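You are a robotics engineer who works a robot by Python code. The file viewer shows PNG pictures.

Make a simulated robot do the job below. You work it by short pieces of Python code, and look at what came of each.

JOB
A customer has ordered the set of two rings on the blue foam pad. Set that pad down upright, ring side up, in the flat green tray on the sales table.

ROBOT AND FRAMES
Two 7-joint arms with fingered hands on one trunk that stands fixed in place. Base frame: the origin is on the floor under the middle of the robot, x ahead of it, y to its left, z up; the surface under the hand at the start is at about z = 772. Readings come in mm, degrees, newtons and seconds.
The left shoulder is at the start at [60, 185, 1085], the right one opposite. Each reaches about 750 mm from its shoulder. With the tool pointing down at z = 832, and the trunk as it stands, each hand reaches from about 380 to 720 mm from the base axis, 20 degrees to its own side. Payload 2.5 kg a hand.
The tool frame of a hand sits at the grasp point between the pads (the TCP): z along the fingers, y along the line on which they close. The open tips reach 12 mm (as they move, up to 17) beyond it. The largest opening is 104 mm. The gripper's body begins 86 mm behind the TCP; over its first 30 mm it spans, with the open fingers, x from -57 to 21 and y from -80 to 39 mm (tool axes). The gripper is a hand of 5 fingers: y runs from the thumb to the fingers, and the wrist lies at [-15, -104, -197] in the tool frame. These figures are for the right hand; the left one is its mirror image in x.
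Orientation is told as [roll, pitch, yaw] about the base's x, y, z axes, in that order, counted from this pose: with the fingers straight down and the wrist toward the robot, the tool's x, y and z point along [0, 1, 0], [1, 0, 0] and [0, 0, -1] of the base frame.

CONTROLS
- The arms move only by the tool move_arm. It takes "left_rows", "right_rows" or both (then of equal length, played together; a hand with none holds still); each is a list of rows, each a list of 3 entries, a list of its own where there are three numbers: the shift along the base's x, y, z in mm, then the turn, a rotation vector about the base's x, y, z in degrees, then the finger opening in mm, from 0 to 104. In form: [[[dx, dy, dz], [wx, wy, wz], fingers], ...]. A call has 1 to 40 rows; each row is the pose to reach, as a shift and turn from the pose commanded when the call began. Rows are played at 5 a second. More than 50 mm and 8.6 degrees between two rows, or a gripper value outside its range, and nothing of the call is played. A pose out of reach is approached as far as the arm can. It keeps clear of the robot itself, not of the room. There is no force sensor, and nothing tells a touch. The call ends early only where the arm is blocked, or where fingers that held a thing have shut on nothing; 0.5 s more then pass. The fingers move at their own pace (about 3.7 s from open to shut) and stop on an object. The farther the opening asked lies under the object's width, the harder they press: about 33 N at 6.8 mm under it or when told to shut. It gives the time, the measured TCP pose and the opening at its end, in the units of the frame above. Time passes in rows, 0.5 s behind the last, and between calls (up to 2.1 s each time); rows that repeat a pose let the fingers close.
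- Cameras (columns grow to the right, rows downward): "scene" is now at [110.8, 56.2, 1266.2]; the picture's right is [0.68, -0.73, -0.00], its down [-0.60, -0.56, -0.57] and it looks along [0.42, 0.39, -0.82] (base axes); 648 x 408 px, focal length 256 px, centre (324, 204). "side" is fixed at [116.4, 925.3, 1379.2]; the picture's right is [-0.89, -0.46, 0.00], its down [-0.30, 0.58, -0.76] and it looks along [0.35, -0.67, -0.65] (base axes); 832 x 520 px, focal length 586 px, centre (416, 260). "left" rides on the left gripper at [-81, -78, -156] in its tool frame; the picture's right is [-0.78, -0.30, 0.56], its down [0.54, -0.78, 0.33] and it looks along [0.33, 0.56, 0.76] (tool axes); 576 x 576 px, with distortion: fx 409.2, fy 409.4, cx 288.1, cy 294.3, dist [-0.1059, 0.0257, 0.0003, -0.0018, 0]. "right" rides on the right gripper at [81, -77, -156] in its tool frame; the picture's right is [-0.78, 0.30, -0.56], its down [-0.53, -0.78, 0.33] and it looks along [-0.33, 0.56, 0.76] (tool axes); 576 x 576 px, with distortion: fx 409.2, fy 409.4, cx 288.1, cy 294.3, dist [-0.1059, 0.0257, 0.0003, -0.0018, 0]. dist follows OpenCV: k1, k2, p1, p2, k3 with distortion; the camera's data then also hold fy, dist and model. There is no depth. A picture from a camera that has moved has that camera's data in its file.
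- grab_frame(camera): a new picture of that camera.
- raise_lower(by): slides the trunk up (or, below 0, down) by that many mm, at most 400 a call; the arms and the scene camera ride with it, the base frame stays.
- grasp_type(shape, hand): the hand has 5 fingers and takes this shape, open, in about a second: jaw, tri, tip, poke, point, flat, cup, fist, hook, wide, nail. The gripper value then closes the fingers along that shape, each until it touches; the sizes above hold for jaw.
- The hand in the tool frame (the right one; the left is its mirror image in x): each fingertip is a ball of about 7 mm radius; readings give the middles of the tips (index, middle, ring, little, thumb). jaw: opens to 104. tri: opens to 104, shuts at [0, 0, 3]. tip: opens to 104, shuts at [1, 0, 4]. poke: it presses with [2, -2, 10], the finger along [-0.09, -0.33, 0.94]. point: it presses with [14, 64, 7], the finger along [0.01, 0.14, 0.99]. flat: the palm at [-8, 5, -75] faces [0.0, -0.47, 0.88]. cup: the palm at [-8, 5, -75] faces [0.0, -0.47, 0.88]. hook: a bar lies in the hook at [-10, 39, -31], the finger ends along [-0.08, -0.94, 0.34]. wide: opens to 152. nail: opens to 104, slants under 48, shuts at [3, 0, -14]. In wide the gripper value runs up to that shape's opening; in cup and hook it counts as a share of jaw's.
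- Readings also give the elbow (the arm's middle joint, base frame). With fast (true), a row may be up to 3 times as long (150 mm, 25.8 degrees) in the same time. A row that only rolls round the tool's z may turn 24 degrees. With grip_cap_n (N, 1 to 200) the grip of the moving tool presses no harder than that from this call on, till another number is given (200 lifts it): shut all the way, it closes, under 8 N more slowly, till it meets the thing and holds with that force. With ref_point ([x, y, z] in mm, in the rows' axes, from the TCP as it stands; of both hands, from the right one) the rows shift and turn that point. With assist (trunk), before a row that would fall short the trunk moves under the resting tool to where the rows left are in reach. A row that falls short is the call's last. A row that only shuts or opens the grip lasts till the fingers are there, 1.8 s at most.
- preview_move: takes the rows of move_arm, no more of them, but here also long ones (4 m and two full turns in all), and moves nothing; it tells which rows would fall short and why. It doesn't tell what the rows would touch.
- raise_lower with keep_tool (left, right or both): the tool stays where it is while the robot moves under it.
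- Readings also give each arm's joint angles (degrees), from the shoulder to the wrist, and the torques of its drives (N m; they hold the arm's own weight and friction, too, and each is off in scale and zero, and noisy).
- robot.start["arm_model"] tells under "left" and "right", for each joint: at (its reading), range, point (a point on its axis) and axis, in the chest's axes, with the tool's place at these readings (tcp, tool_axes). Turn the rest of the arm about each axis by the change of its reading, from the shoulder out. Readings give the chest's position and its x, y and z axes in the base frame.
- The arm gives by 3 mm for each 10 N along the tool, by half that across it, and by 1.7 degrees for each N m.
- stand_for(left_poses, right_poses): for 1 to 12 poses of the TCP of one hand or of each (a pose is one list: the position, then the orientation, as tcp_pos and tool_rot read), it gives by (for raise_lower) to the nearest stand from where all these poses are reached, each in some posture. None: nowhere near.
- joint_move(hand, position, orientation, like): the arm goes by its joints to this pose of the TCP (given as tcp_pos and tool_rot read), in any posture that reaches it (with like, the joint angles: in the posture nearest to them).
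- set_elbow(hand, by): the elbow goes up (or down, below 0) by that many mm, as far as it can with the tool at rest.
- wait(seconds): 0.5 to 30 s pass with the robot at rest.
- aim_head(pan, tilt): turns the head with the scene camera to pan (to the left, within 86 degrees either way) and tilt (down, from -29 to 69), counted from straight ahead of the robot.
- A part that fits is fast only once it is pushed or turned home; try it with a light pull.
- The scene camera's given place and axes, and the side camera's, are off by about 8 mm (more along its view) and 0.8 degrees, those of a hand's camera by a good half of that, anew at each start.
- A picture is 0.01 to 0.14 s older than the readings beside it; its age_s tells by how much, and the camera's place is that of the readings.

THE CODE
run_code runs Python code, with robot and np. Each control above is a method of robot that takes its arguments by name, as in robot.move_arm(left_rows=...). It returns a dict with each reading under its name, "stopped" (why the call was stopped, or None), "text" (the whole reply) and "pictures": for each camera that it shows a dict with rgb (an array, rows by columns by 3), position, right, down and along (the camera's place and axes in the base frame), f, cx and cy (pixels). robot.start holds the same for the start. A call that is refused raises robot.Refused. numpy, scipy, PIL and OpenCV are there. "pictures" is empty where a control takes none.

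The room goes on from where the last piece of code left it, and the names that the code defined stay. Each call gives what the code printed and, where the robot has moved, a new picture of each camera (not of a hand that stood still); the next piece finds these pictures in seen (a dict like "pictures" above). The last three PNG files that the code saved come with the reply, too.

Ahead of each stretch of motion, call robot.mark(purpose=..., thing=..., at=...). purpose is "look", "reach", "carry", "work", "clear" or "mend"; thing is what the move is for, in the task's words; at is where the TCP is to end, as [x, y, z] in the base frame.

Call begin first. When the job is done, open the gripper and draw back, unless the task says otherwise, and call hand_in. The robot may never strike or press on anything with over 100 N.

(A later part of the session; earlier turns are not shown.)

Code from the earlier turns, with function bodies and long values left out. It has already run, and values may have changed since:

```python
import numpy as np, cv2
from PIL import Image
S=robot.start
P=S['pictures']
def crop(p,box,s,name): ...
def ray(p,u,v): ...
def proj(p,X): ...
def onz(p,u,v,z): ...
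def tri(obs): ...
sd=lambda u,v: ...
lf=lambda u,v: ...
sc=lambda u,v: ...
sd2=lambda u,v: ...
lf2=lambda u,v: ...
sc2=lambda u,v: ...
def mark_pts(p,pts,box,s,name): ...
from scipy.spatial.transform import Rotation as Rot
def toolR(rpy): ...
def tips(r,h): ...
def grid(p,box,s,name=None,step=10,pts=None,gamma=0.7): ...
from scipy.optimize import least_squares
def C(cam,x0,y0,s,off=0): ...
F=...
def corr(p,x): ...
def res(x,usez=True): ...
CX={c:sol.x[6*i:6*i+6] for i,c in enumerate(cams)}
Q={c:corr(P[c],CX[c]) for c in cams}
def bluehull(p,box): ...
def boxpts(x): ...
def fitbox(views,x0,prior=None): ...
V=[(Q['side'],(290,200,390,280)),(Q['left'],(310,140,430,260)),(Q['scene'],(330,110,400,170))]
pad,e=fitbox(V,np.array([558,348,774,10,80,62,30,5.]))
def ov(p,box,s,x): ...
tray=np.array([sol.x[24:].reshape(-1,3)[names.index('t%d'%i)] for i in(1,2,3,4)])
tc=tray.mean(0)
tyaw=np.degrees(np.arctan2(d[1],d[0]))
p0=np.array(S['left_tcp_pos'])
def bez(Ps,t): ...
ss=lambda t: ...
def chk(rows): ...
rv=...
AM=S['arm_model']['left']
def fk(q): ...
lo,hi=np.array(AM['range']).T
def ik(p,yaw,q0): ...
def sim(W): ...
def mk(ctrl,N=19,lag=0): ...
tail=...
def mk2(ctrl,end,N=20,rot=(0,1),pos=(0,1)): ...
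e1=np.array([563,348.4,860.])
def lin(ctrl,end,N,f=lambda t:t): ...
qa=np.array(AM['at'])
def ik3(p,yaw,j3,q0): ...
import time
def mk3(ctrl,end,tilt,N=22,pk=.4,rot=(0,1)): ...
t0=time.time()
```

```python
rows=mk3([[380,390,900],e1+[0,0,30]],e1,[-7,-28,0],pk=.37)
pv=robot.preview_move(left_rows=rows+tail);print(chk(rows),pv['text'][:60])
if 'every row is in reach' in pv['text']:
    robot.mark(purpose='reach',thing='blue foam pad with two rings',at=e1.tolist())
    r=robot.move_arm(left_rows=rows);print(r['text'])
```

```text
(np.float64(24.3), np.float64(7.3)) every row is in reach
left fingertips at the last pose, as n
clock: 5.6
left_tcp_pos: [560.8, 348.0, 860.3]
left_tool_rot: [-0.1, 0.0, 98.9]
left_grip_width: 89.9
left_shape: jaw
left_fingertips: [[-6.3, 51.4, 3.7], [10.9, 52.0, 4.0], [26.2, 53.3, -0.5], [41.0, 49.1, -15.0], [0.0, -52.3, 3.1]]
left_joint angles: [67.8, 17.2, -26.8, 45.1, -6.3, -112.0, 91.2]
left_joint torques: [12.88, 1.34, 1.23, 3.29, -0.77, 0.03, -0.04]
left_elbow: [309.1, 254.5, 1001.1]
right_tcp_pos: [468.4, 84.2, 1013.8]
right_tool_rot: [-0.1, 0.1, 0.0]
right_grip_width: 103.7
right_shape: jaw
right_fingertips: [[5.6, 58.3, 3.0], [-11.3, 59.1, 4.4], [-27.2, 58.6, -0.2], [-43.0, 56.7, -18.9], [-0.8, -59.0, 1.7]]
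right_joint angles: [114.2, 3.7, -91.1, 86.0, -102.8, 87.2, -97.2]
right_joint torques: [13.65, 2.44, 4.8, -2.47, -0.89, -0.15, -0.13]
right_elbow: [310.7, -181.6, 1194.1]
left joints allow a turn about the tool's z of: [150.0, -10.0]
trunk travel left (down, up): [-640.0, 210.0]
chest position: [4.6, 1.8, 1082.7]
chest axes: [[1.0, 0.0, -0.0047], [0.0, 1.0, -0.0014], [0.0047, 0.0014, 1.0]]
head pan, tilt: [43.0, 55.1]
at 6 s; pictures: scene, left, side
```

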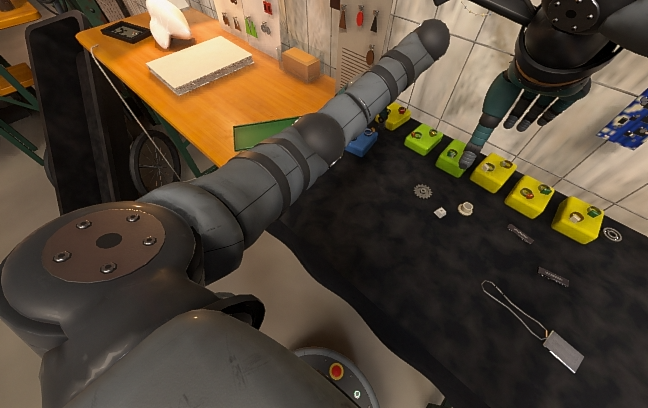

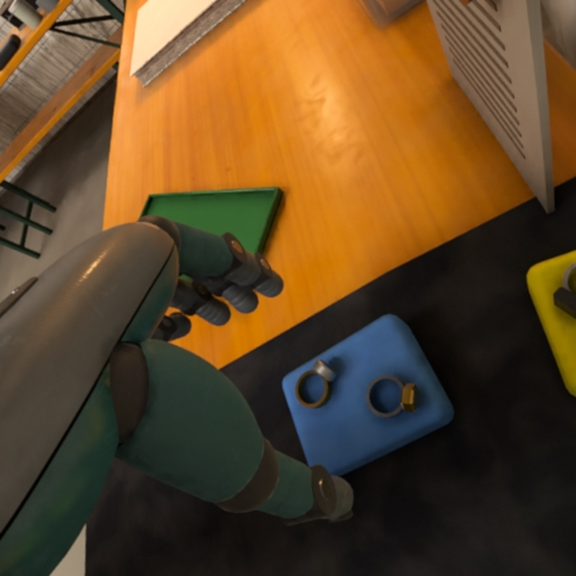

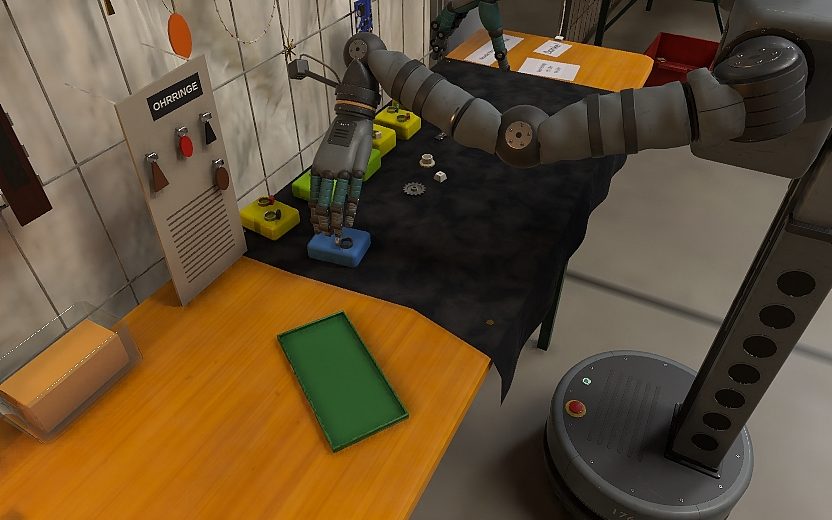

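```python
L1=corr(seen['left'],CX['left']);S1=corr(seen['side'],CX['side']);r1=r
print(proj(L1,[[583.4,339.7,809.6],[542.2,357.3,809.8],[596,335,813.7]]),proj(L1,tray))
pad2,e=fitbox(V+[(L1,(260,290,480,500))],pad);print(pad2.round(1),e)
a=ov(L1,(240,270,480,530),4,pad2)
Image.fromarray(a).save('a.png')
grid(S1,(290,170,390,280),8,'b.png',pts=tips(r,'left'))
print(tri([(L1,385.5,396),*[(Q[c],u,v) for c,u,v in F['ring1']]]),tri([(L1,312,389),*[(Q[c],u,v) for c,u,v in F['ring2']]]))
```

```text
[[384.42527028 393.92508745]
 [310.01050353 386.89856984]
 [407.44052849 393.75084032]] [[241.56057647 292.02920905]
 [278.47627944 185.02829029]
 [149.72799677 192.98154002]
 [117.67917633 270.09123379]]
[562.7 348.  773.    8.7  84.2  65.6  32.9   7.9] 0.7755288798806375
(array([583.4, 339.4, 809.2]), [np.float64(0.8), np.float64(0.7), np.float64(0.4), np.float64(0.9)]) (array([542.5, 357. , 809.3]), [np.float64(1.1), np.float64(0.3), np.float64(0.2), np.float64(1.0)])
at 6 s; pictures: a.png, b.png
```

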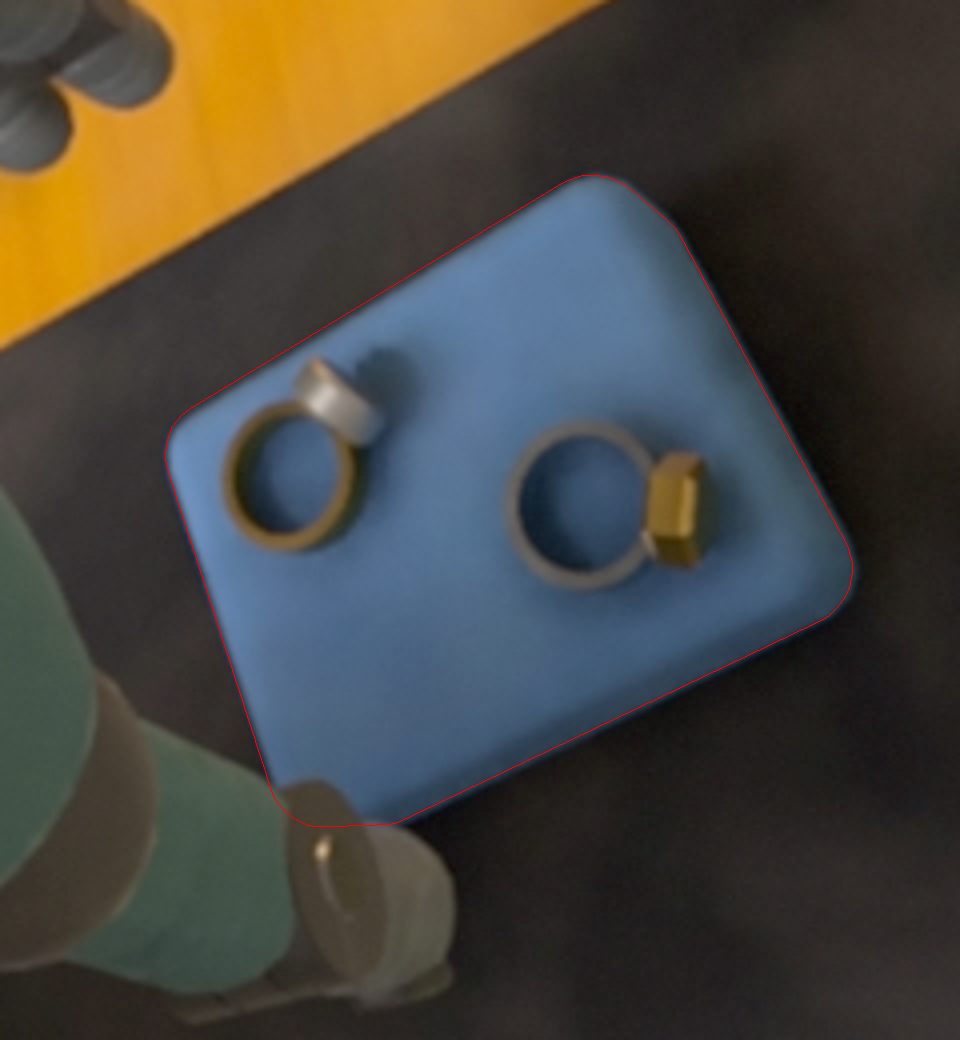

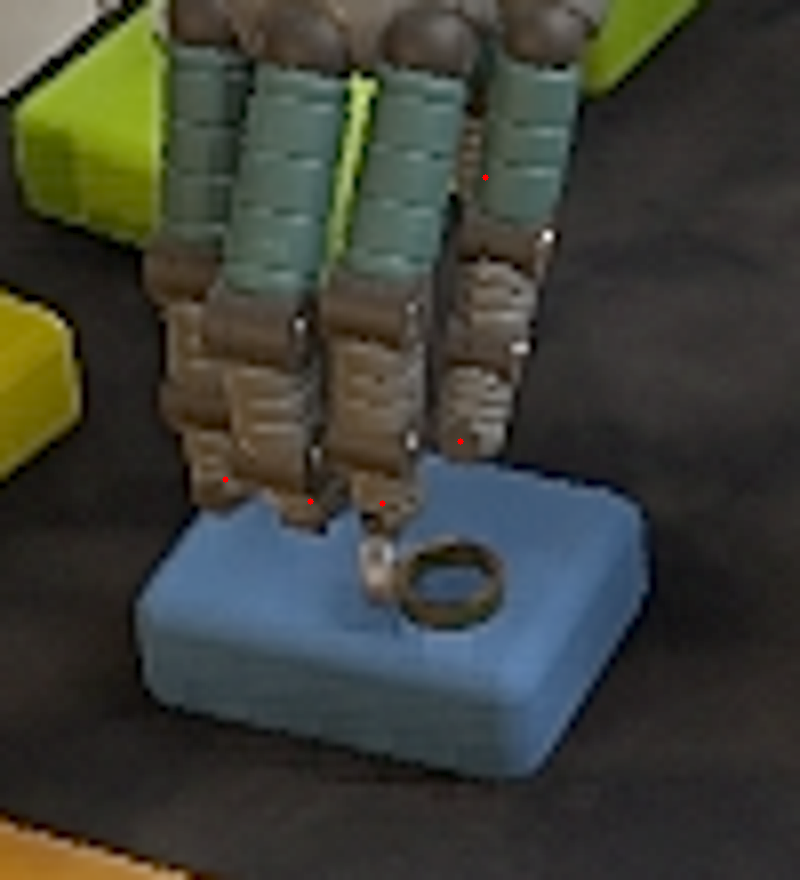

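```python
d=np.array([2.5,0.2,-64.5]);n=7
rows=[[(d*ss(i/n)).tolist(),[0,0,0],90] for i in range(1,n+1)]+[[d.tolist(),[0,0,0],56]]
robot.mark(purpose='reach',thing='blue foam pad with two rings',at=[563.5,348.2,796])
r=robot.move_arm(left_rows=rows,grip_cap_n=12);print(r['text'])
```

```text
clock: 8.7
left_tcp_pos: [565.1, 348.7, 795.5]
left_tool_rot: [-0.1, 0.0, 98.9]
left_grip_width: 55.5
left_shape: jaw
left_fingertips: [[-5.6, 35.6, 4.2], [10.8, 35.6, 4.1], [26.9, 36.6, 0.0], [41.4, 33.6, -12.2], [-1.0, -33.0, 3.2]]
left_joint angles: [64.3, 14.5, -26.4, 36.0, -7.0, -101.6, 95.9]
left_joint torques: [13.29, 0.84, 0.68, 3.34, -0.9, 0.02, 0.02]
left_elbow: [306.8, 242.6, 986.4]
right_tcp_pos: [468.5, 84.2, 1013.8]
right_tool_rot: [-0.1, 0.1, 0.0]
right_grip_width: 103.7
right_shape: jaw
right_fingertips: [[5.6, 58.3, 3.0], [-11.3, 59.1, 4.4], [-27.2, 58.6, -0.2], [-43.0, 56.7, -18.9], [-0.8, -59.0, 1.7]]
right_joint angles: [114.2, 3.7, -91.1, 86.0, -102.8, 87.2, -97.2]
right_joint torques: [13.82, 2.25, 4.91, -2.33, -0.89, -0.15, -0.12]
right_elbow: [310.7, -181.6, 1194.1]
left joints allow a turn about the tool's z of: [150.0, 0.0]
trunk travel left (down, up): [-640.0, 210.0]
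chest position: [4.7, 1.8, 1082.7]
chest axes: [[1.0, 0.0, -0.0047], [0.0, 1.0, -0.0014], [0.0047, 0.0014, 1.0]]
head pan, tilt: [43.0, 55.1]
at 9 s; pictures: scene, left, side
```

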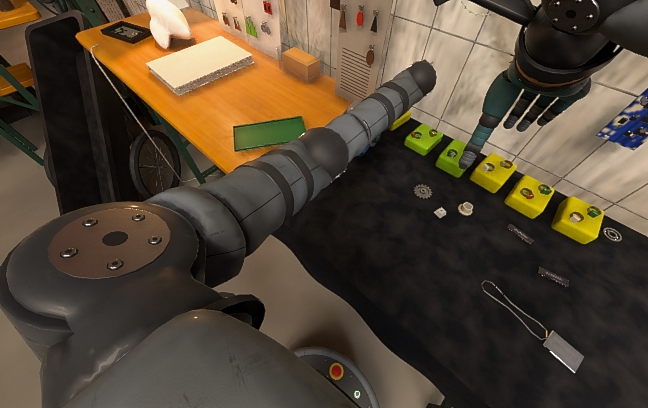

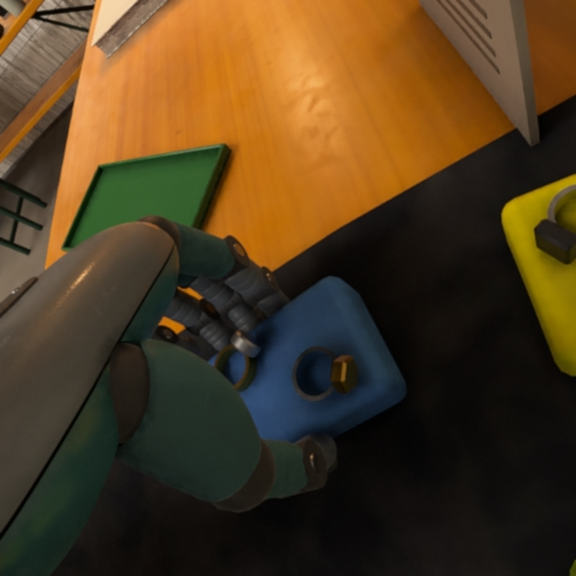

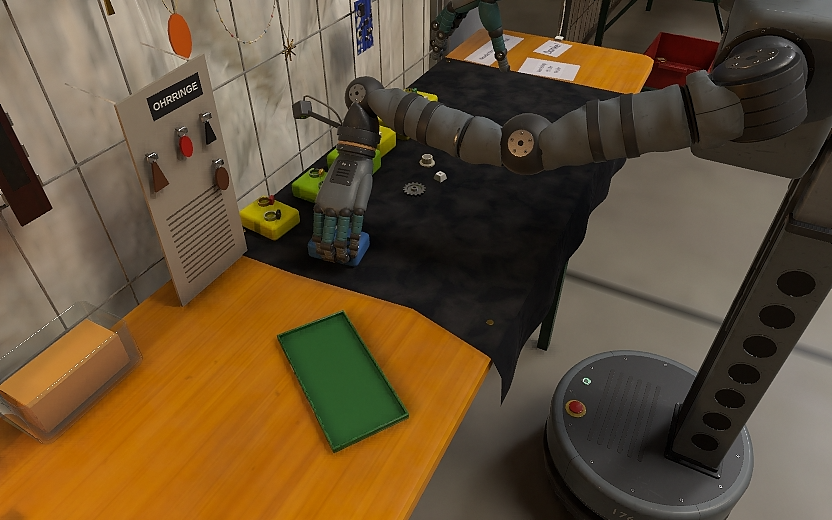

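```python
r2=r;L2=corr(seen['left'],CX['left']);S2=corr(seen['side'],CX['side'])
a=grid(L2,(150,240,420,510),4,pts=tips(r,'left'),gamma=.5)
h=cv2.convexHull(((proj(L2,boxpts(pad2))+.5-[150,240])*4).astype(np.int32));cv2.polylines(a,[h],True,(255,0,0),1)
Image.fromarray(a).save('a.png')
Image.fromarray(ov(S2,(290,200,390,280),10,pad2)).save('b.png')
Rp=Rot.from_euler('z',pad2[3],degrees=True).as_matrix()
print(((tips(r,'left')-pad2[:3])@Rp).round(1))
g_=robot.grab_frame(camera='left');print(g_.get('left_grip_width'),g_.get('left_fingertips'),g_['text'][:300])
```

```text
[[  7.9  35.9  18.3]
 [ -8.5  35.8  18.3]
 [-24.6  36.8  22.4]
 [-39.1  33.7  34.6]
 [  3.6 -32.7  19.3]]
None None taken
at 9 s; pictures: a.png, b.png
```

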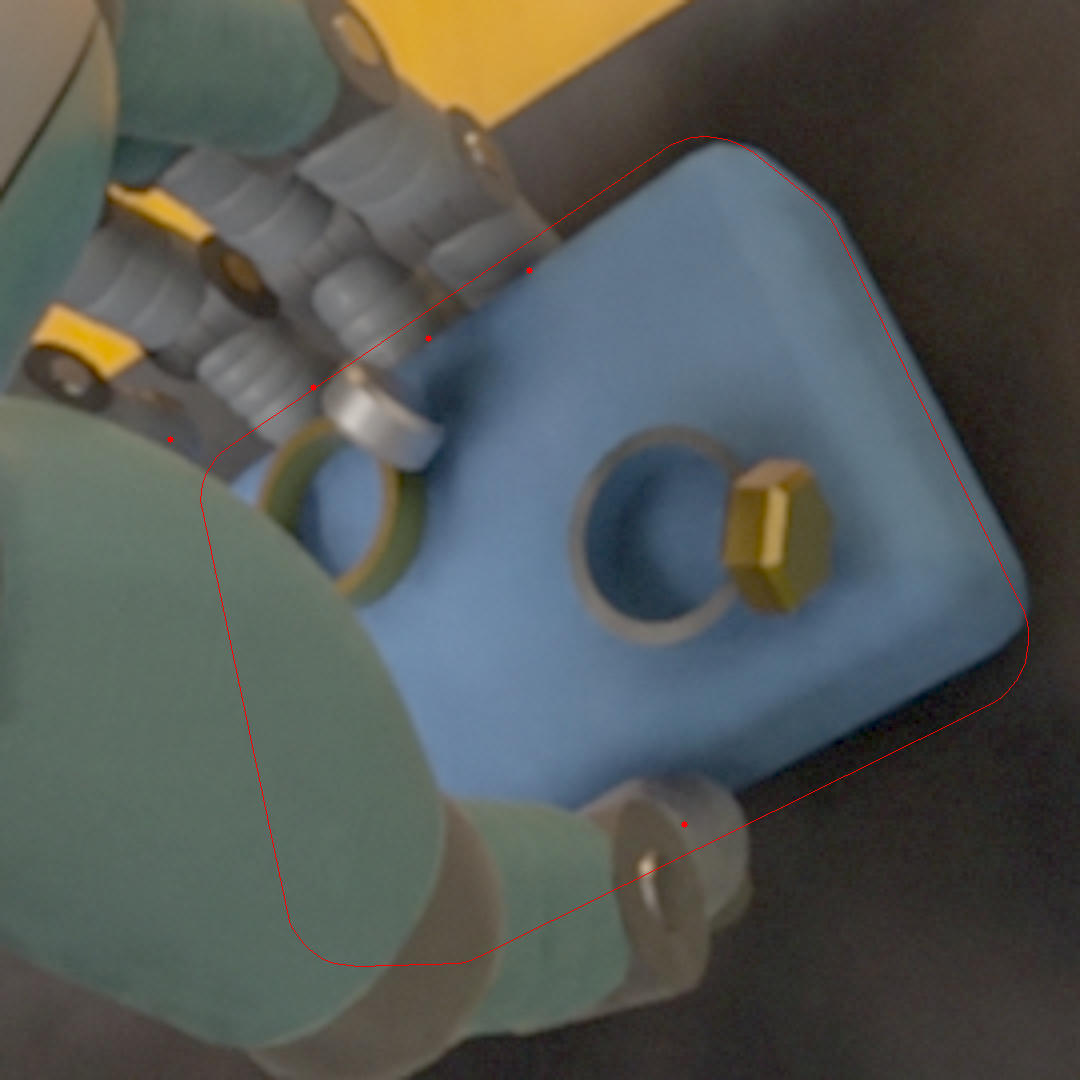

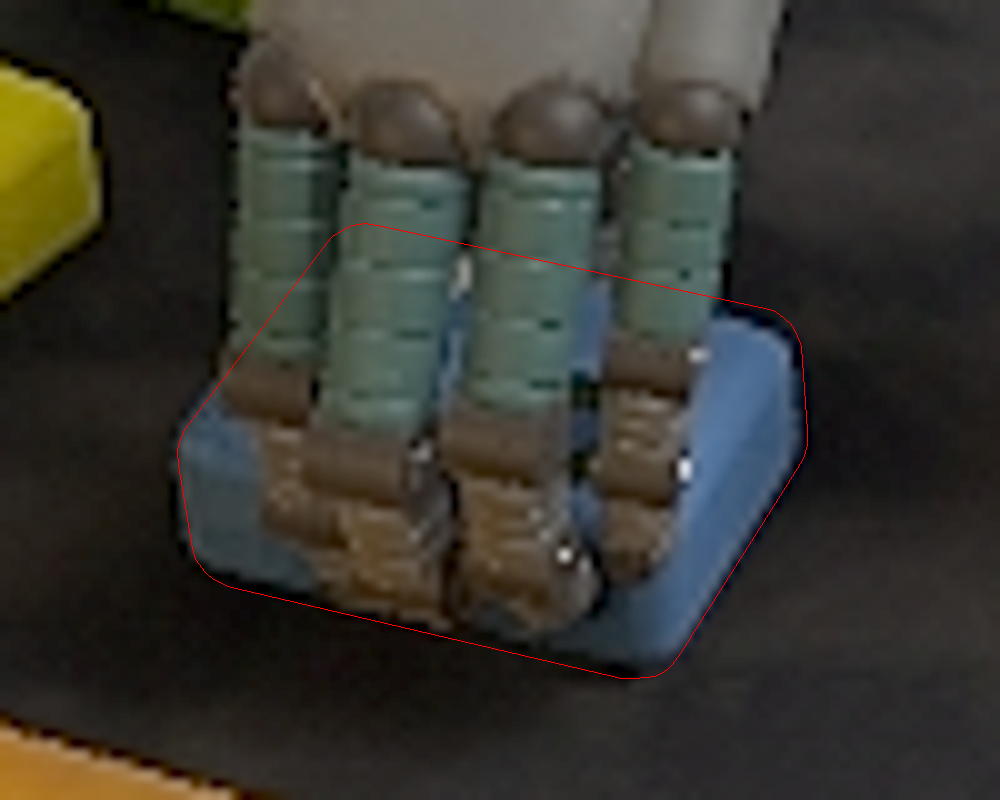

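```python
g0=np.array(r2['left_tcp_pos'])
dyaw=tyaw-pad2[3]
off=np.r_[g0[:2]-(pad2[:2]+Rp[:2,1]*1.5),0]
goal=np.r_[tc[:2],g0[2]+1]+Rot.from_euler('z',dyaw,degrees=True).apply(off);print(goal,dyaw)
rows=[[[-6*ss(i/6)**2,8*ss(i/6)**2,36*ss(i/6)],[0,0,0],56] for i in range(1,7)]
pv=robot.preview_move(left_rows=rows);print(pv['text'][:80])
robot.mark(purpose='carry',thing='blue foam pad with two rings',at=goal.round(1).tolist())
r=robot.move_arm(left_rows=rows);print(r['text'][:420])
```

```text
[429.18573659 554.95528711 796.5       ] -42.16431494812015
every row is in reach
left fingertips at the last pose, as now bent (base frame)
clock: 10.3
left_tcp_pos: [558.5, 357.9, 832.1]
left_tool_rot: [0.2, -0.4, 98.8]
left_grip_width: 54.2
left_shape: jaw
left_fingertips: [[-5.1, 33.3, 5.0], [11.2, 34.6, 4.4], [27.3, 34.0, 0.0], [41.9, 30.6, -11.6], [-0.9, -35.2, 3.6]]
left_joint angles: [64.7, 17.3, -25.8, 43.9, -7.0, -108.4, 92.2]
left_joint torques: [12.83, 1.59, 0.9, 3.45, -0.92, 0.0, -0.01]
left_elbow: [301.8, 256.7, 986.3]
right_tcp_pos: [468.5,
at 10 s; pictures: scene, left, side
```

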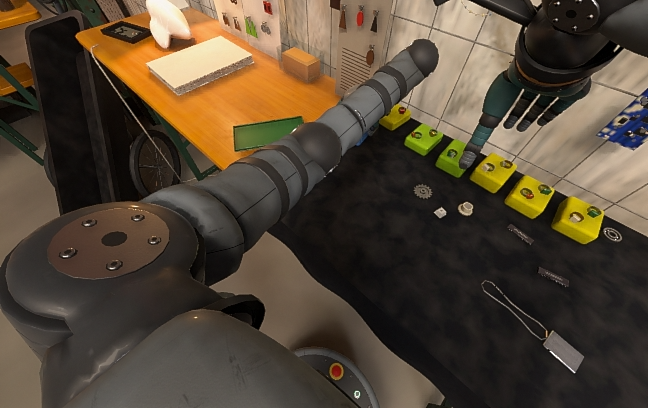

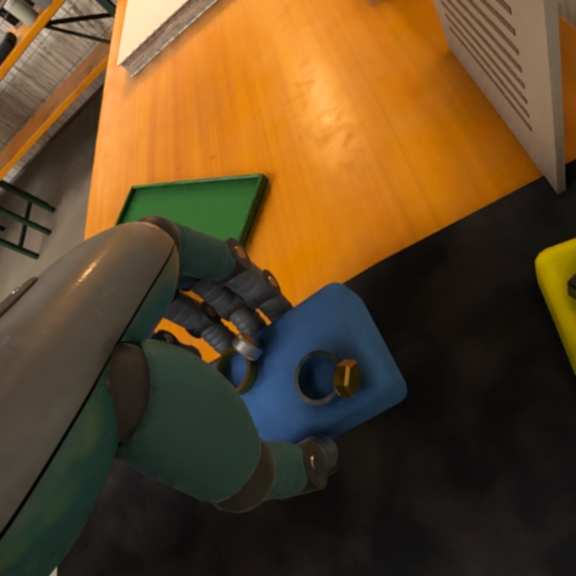

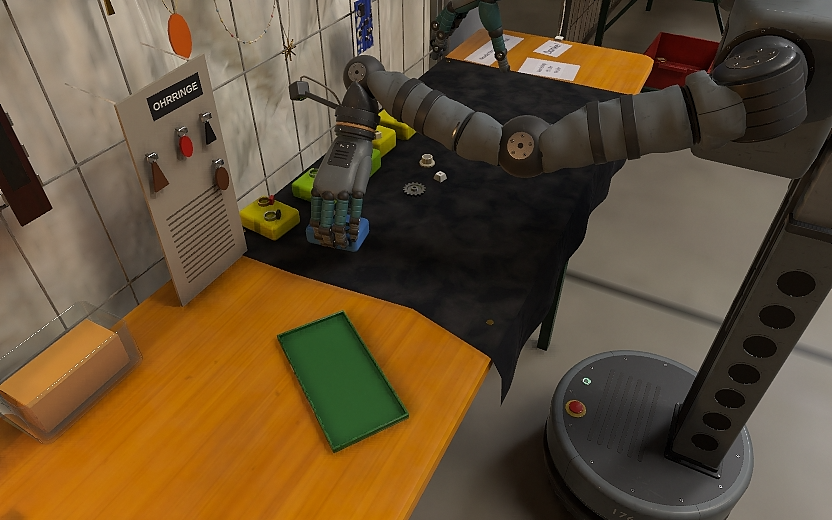

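```python
cmd=e1+np.array([2.5,0.2,-64.5])+[-6,8,36]
hov=np.array([430.1,556.4,812.]);n=16
rows=[[(bez([cmd,cmd+[-45,68,8],hov+[8,-12,36],hov],ss(i/n))-cmd).tolist(),[0,0,dyaw*ss(i/(n-2))],56] for i in range(1,n+1)]
ex=[[(hov+d-cmd).tolist(),[0,0,dyaw],56] for d in ([0,0,-17],[0,0,50],[-35,-50,120])]
pv=robot.preview_move(left_rows=rows+ex);print(chk(rows),pv['text'][:250])
if 'every row is in reach' in pv['text']:
    robot.mark(purpose='carry',thing='blue foam pad with two rings',at=[430.1,556.4,797])
    r=robot.move_arm(left_rows=rows);print(r['text'][:420])
```

```text
(np.float64(27.3), np.float64(4.5)) every row is in reach
left fingertips at the last pose, as now bent (base frame): [[417.0, 531.0, 929.0], [403.0, 541.0, 929.0], [390.0, 550.0, 933.0], [375.0, 554.0, 945.0], [375.0, 476.0, 930.0]]
clock: 14.4
left_tcp_pos: [428.6, 556.5, 813.7]
left_tool_rot: [-0.1, 0.0, 56.8]
left_grip_width: 54.4
left_shape: jaw
left_fingertips: [[-5.1, 33.3, 5.0], [11.2, 34.6, 4.4], [27.3, 34.0, 0.0], [41.9, 30.6, -11.6], [-0.9, -35.2, 3.6]]
left_joint angles: [13.3, 62.3, 2.7, 83.1, 32.4, -77.4, 49.4]
left_joint torques: [7.2, 8.87, 4.08, 2.05, -0.69, 0.51, -0.03]
left_elbow: [107.6, 423.6, 966.1]
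right_tcp_pos: [468.5, 84
at 14 s; pictures: scene, left, side
```

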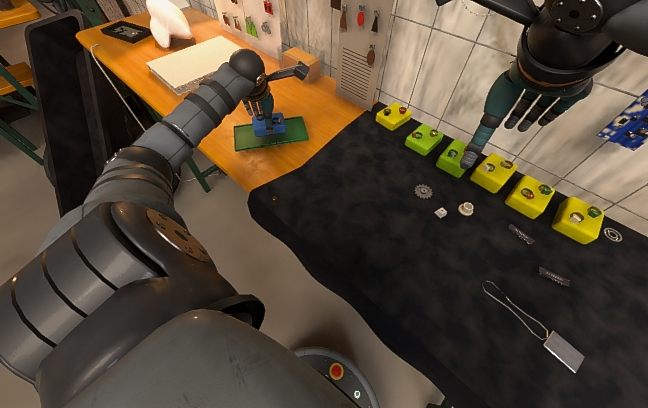

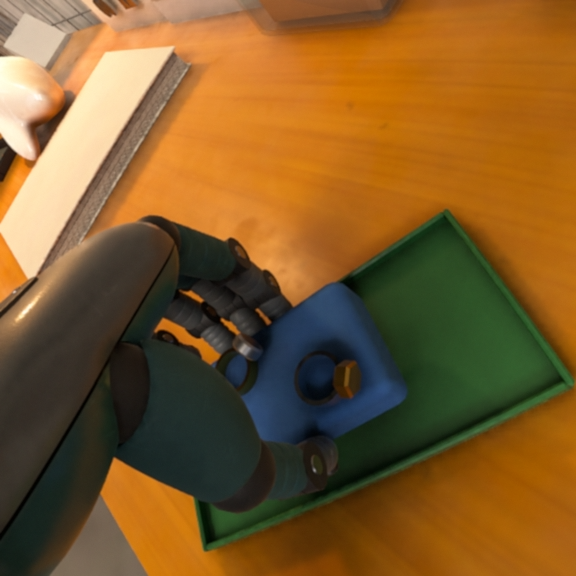

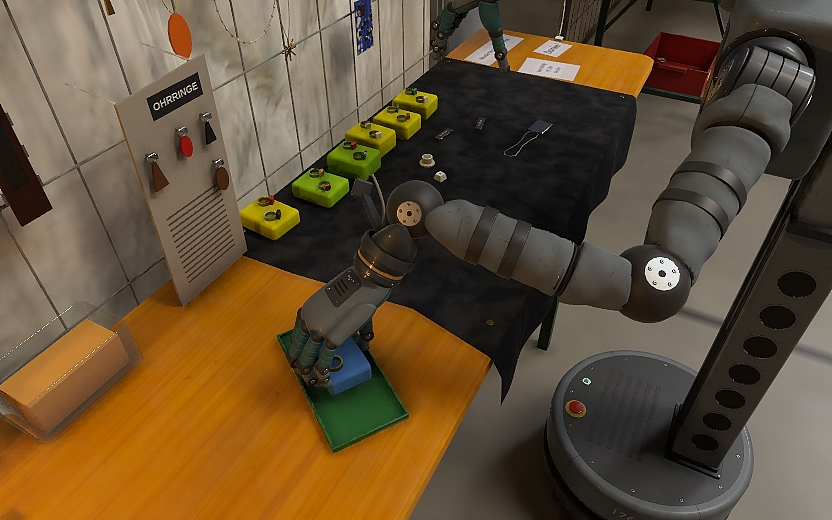

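```python
r3_=r;L3=corr(seen['left'],CX['left'])
print(proj(L3,tray))
for n,(u,v) in dict(t1=(575,385),t2=(447,209),t4=(205,548)).items():
    print(n,tri([(L3,u,v)]+[(Q[c],a,b) for c,a,b in F[n]]))
Rt=Rot.from_euler('z',tyaw,degrees=True).as_matrix()
t2=onz(L3,446,214,781);print(t2)
pts=[t2+[0,0,-k] for k in (0,2,4,6,8,10)]
grid(L3,(400,190,480,260),12,'a.png',pts=pts,gamma=.5)
print(((tips(r,'left')-tc)@Rt).round(1))
grid(corr(seen['scene'],CX['scene']),(225,90,320,160),10,'b.png')
```

```text
[[574.95373175 379.47136514]
 [446.61527291 205.67521795]
 [174.21305246 386.44153071]
 [202.08815406 547.57389514]]
t1 (array([482.8, 461.1, 780.7]), [np.float64(1.3), np.float64(1.2), np.float64(0.5), np.float64(0.4)])
t2 (array([536.9, 543.3, 781.4]), [np.float64(1.2), np.float64(0.4), np.float64(0.6), np.float64(0.6)])
t4 (array([318.6, 570.7, 780.3]), [np.float64(0.6), np.float64(0.6), np.float64(0.9)])
[533.12053541 541.89174587 781.        ]
[[  6.1  33.1  27.8]
 [-10.2  34.3  28.3]
 [-26.3  33.6  32.7]
 [-40.9  30.1  44.3]
 [  2.2 -35.4  29.2]]
at 14 s; pictures: a.png, b.png
```

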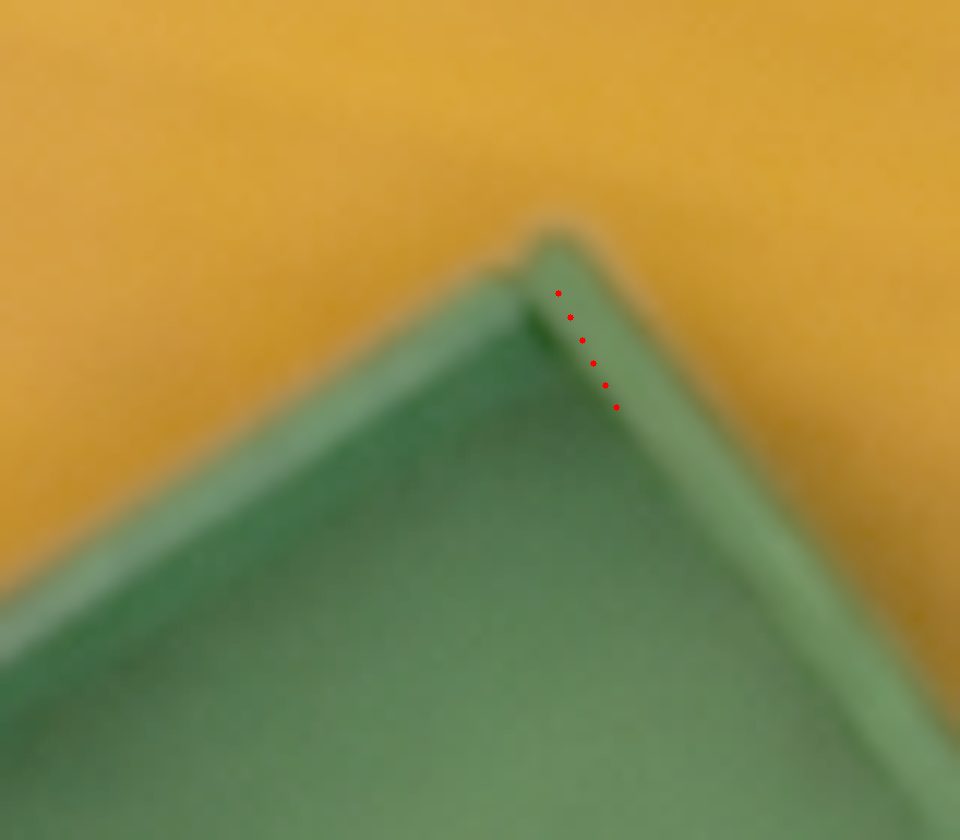

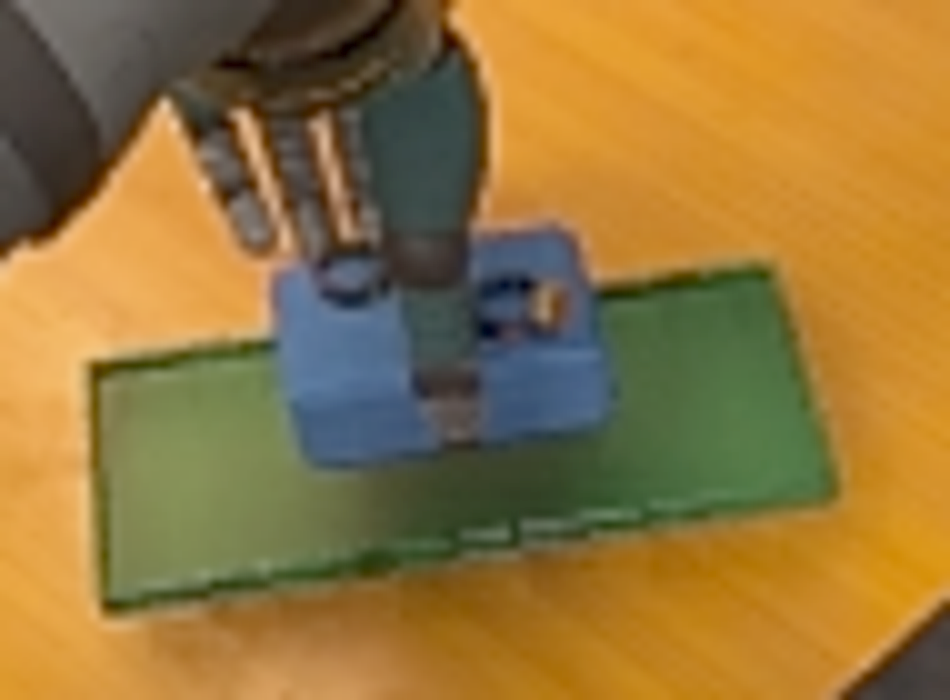

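```python
robot.mark(purpose='carry',thing='blue foam pad with two rings',at=[429,556.5,796.5])
rows=[[[0,0,-16.3*ss(i/4)],[0,0,0],56] for i in range(1,5)]
r=robot.move_arm(left_rows=rows);print(r['text'][:420])
a=np.hstack([grid(L3,(200,260,420,480),3,gamma=.5),grid(seen['left'],(200,260,420,480),3,gamma=.5)]);Image.fromarray(a).save('a.png')
```

```text
clock: 15.5
left_tcp_pos: [428.5, 555.5, 796.4]
left_tool_rot: [-0.1, 0.0, 56.8]
left_grip_width: 54.4
left_shape: jaw
left_fingertips: [[-5.1, 33.3, 5.0], [11.2, 34.6, 4.4], [27.3, 34.0, 0.0], [41.9, 30.6, -11.6], [-0.9, -35.2, 3.6]]
left_joint angles: [12.1, 60.9, 2.3, 82.3, 31.1, -75.3, 50.0]
left_joint torques: [6.39, 8.38, 4.16, 2.15, -0.71, 0.6, 0.04]
left_elbow: [105.7, 423.3, 959.8]
right_tcp_pos: [468.4, 84.
at 15 s; pictures: scene, left, side, a.png
```

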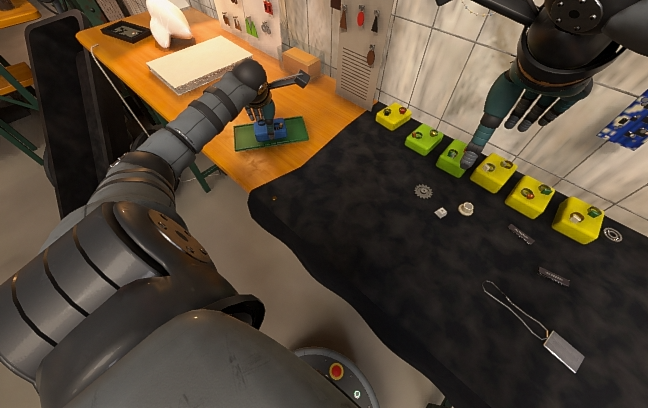

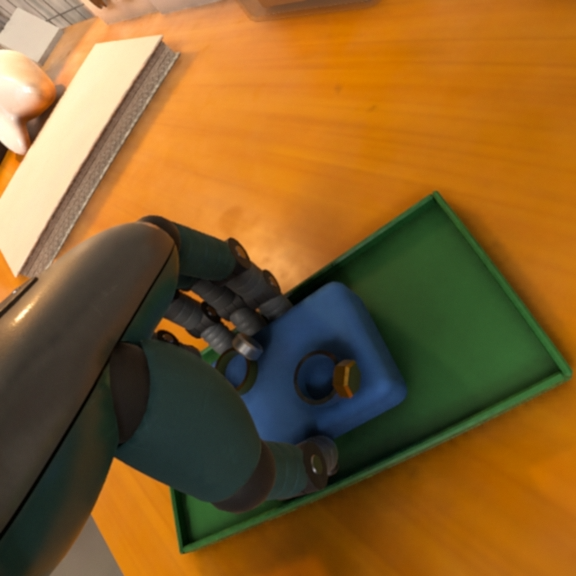

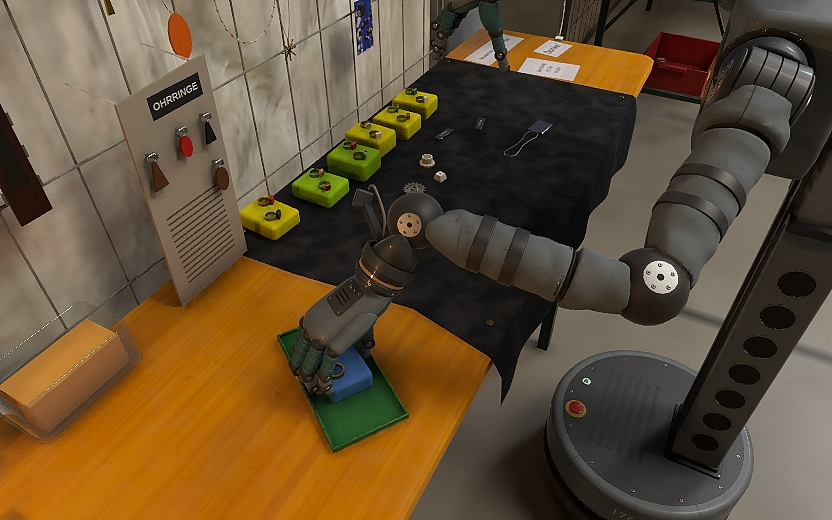

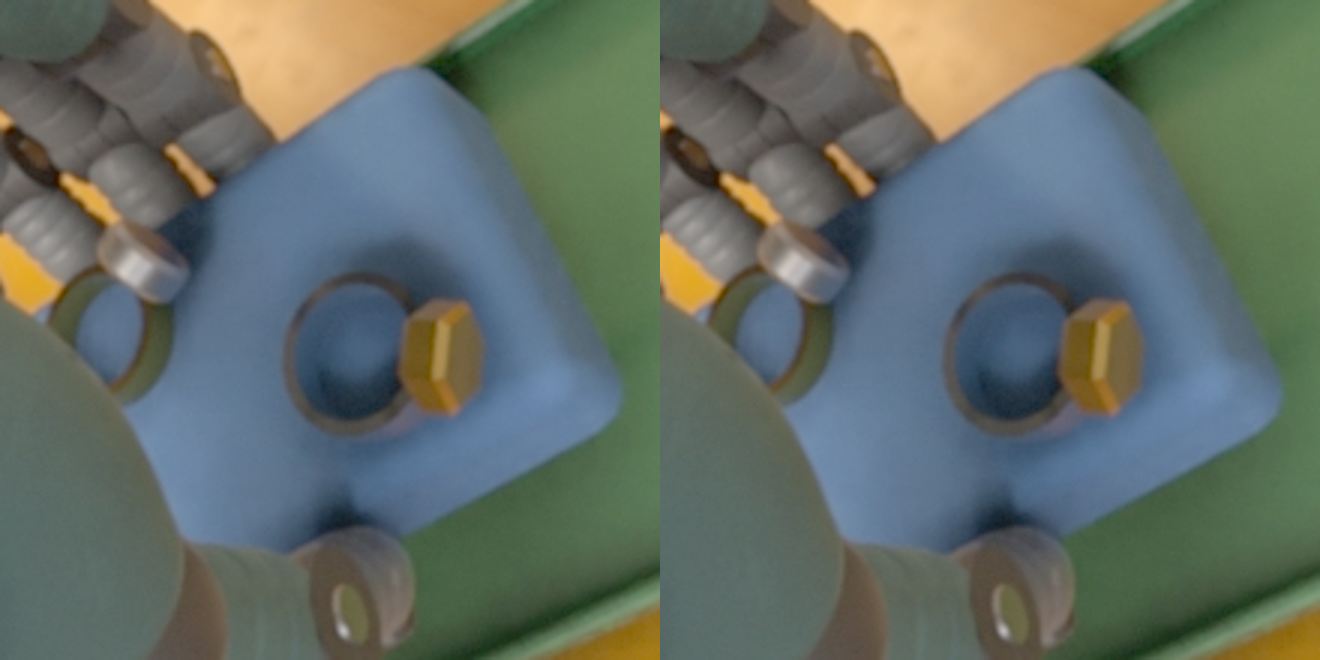

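```python
n=10;end=np.array([-45,-65,150.])
rows=[[[0,0,0],[0,0,0],84]]+[[bez([[0,0,0],[0,0,70],[0,0,115],end],ss(i/n)).tolist(),[0,0,0],84+20*ss(i/n)] for i in range(1,n+1)]
pv=robot.preview_move(left_rows=rows);print(chk(rows),pv['text'][:100])
if 'every row is in reach' in pv['text']:
    robot.mark(purpose='clear',thing='blue foam pad with two rings',at=(np.array(r['left_tcp_pos'])+end).round(1).tolist())
    r=robot.move_arm(left_rows=rows);print(r['text'][:200])
    E={c:corr(seen[c],CX[c]) for c in('side','left','scene')}
    def bx(p,m):
        u=proj(p,[tc[0],tc[1],790])[0];return tuple(int(x) for x in (max(0,u[0]-m),max(0,u[1]-m),u[0]+m,u[1]+m))
    x0=np.r_[tc[:2],774,tyaw,pad2[4:]]
    print(fitbox([(E['side'],bx(E['side'],60)),(E['scene'],bx(E['scene'],30))],x0,prior=np.array([0,0,0,0,3,3,3,3])))
    Image.fromarray(np.hstack([grid(P['side'],(230,80,560,470),2),grid(seen['side'],(230,80,560,470),2)])).save('a.png')
    grid(seen['side'],(260,295,430,465),6,'b.png')
```

```text
(np.float64(23.8), np.float64(0.0)) every row is in reach
left fingertips at the last pose, as now bent (base frame): [[407.0, 516.0, 94
clock: 19.2
left_tcp_pos: [384.4, 491.7, 946.2]
left_tool_rot: [-0.2, -0.1, 56.9]
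left_grip_width: 101.0
left_shape: jaw
left_fingertips: [[-6.0, 57.3, 2.1], [11.3, 58.7, 4.3], [28.0, 60.6, 0.1], [42.
(array([405.4327842 , 564.55724519, 774.50010346, -30.88135196,
        37.43899461,  53.56110031,  32.93325132,   8.09652505]), np.float64(2.857539841611672))
at 19 s; pictures: scene, left, side, a.png, b.png
```

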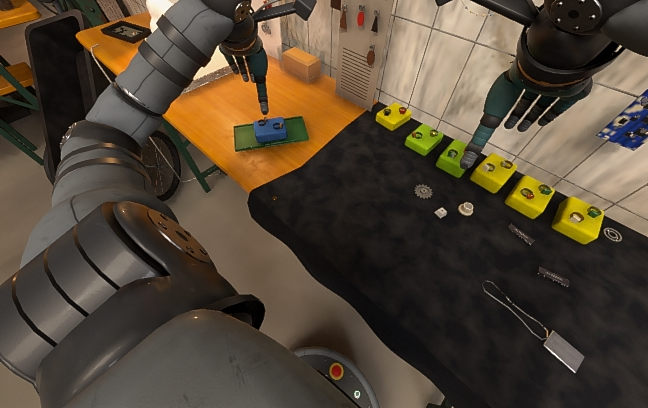

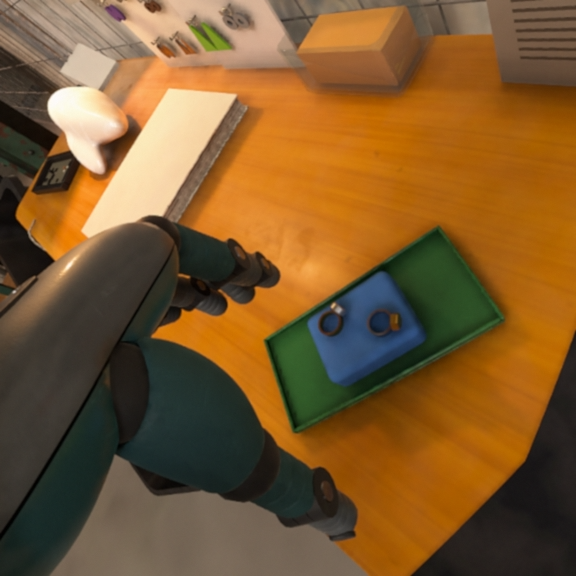

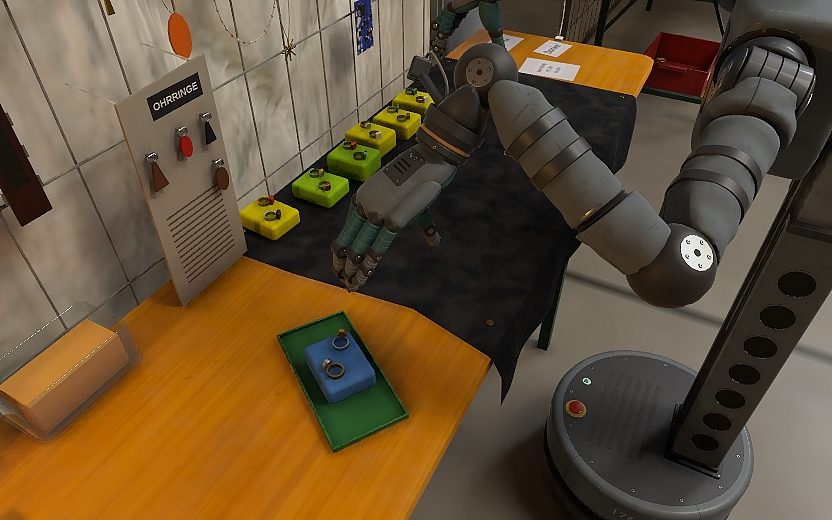

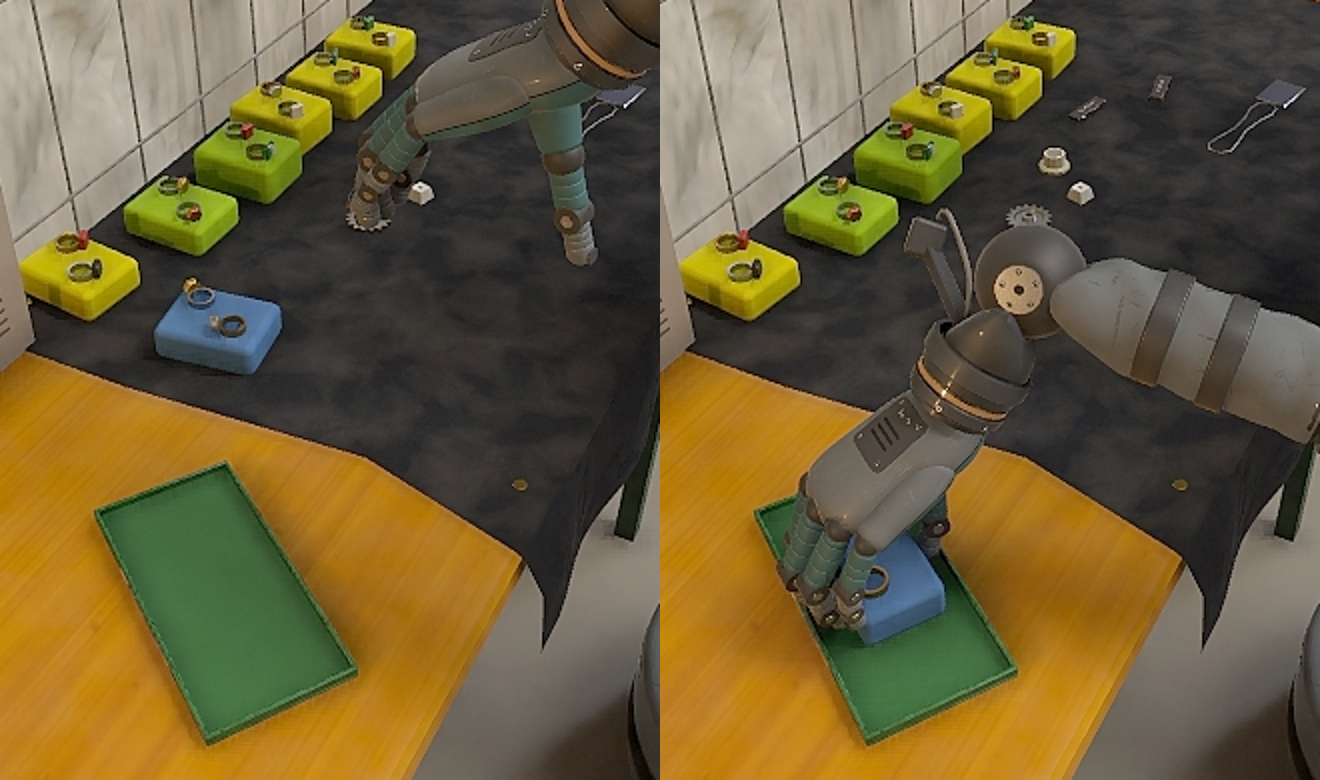

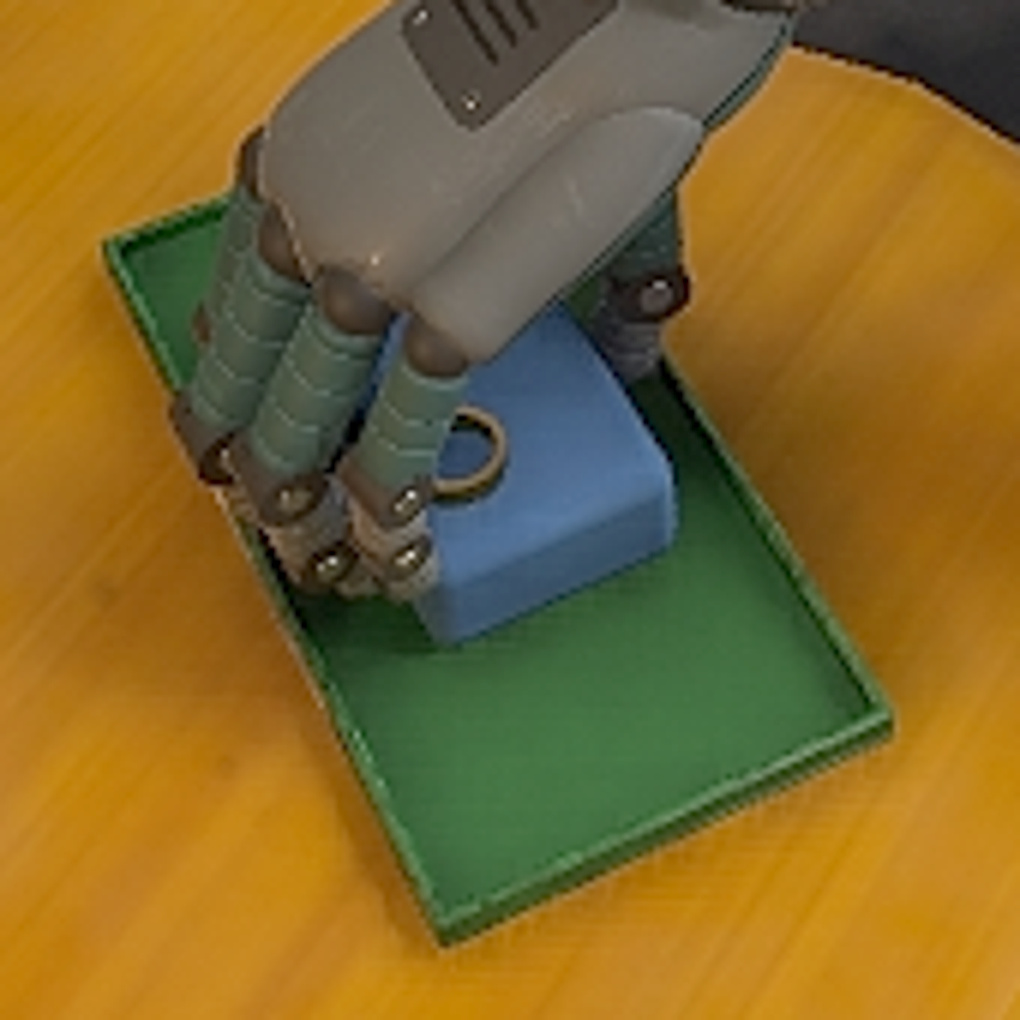

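```python
E={c:corr(seen[c],CX[c]) for c in('side','left','scene')}
x,e=fitbox([(E['side'],bx(E['side'],60)),(E['scene'],bx(E['scene'],30)),(E['left'],bx(E['left'],85))],x0);print(x.round(1),e,((x[:3]-tc)@Rt).round(1))
Image.fromarray(np.hstack([grid(P['side'],(230,80,560,470),2),grid(seen['side'],(230,80,560,470),2)])).save('a.png')
```

```text
[427.  553.2 776.4 -32.4  84.1  65.1  27.7   5.9] 0.4042580821043889 [ 1.6 -3.8 -4.6]
at 19 s; pictures: a.png
```

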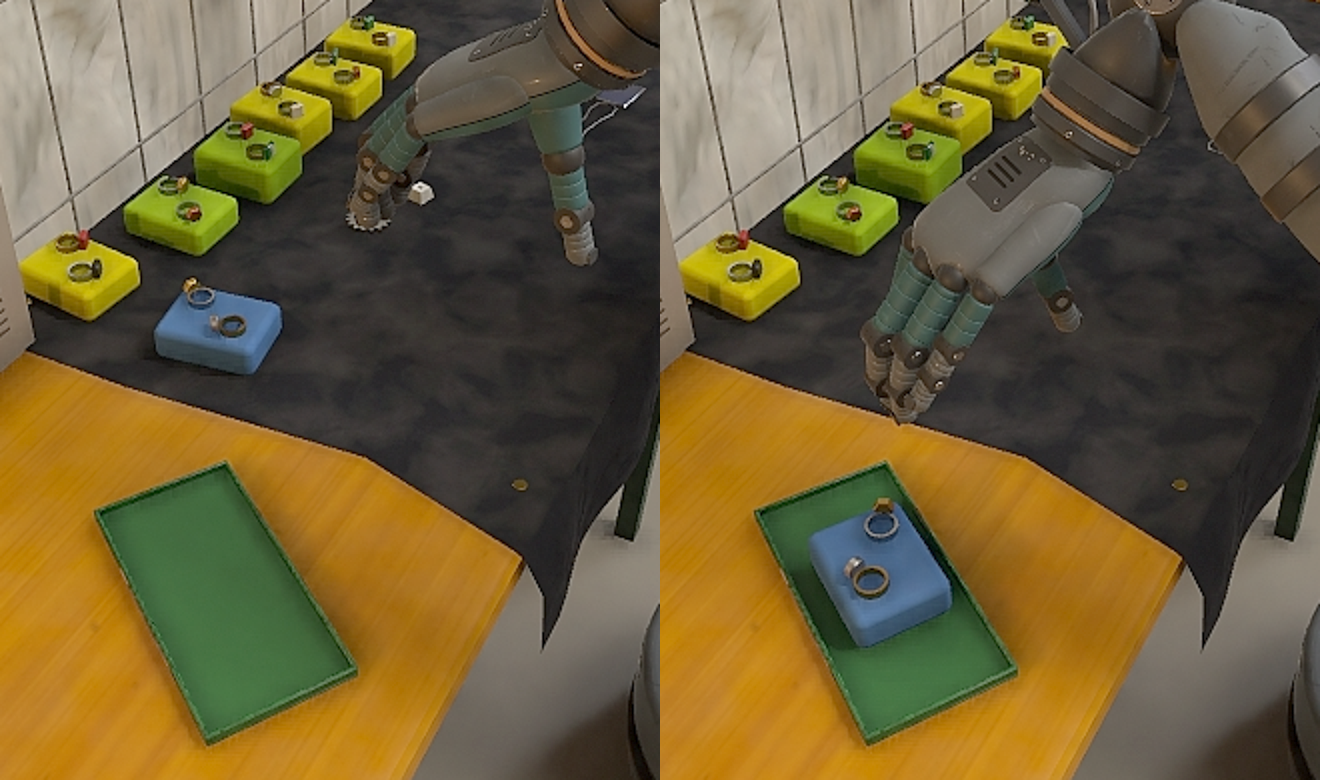

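Request:
hand_in()

```text
Handed in.
```

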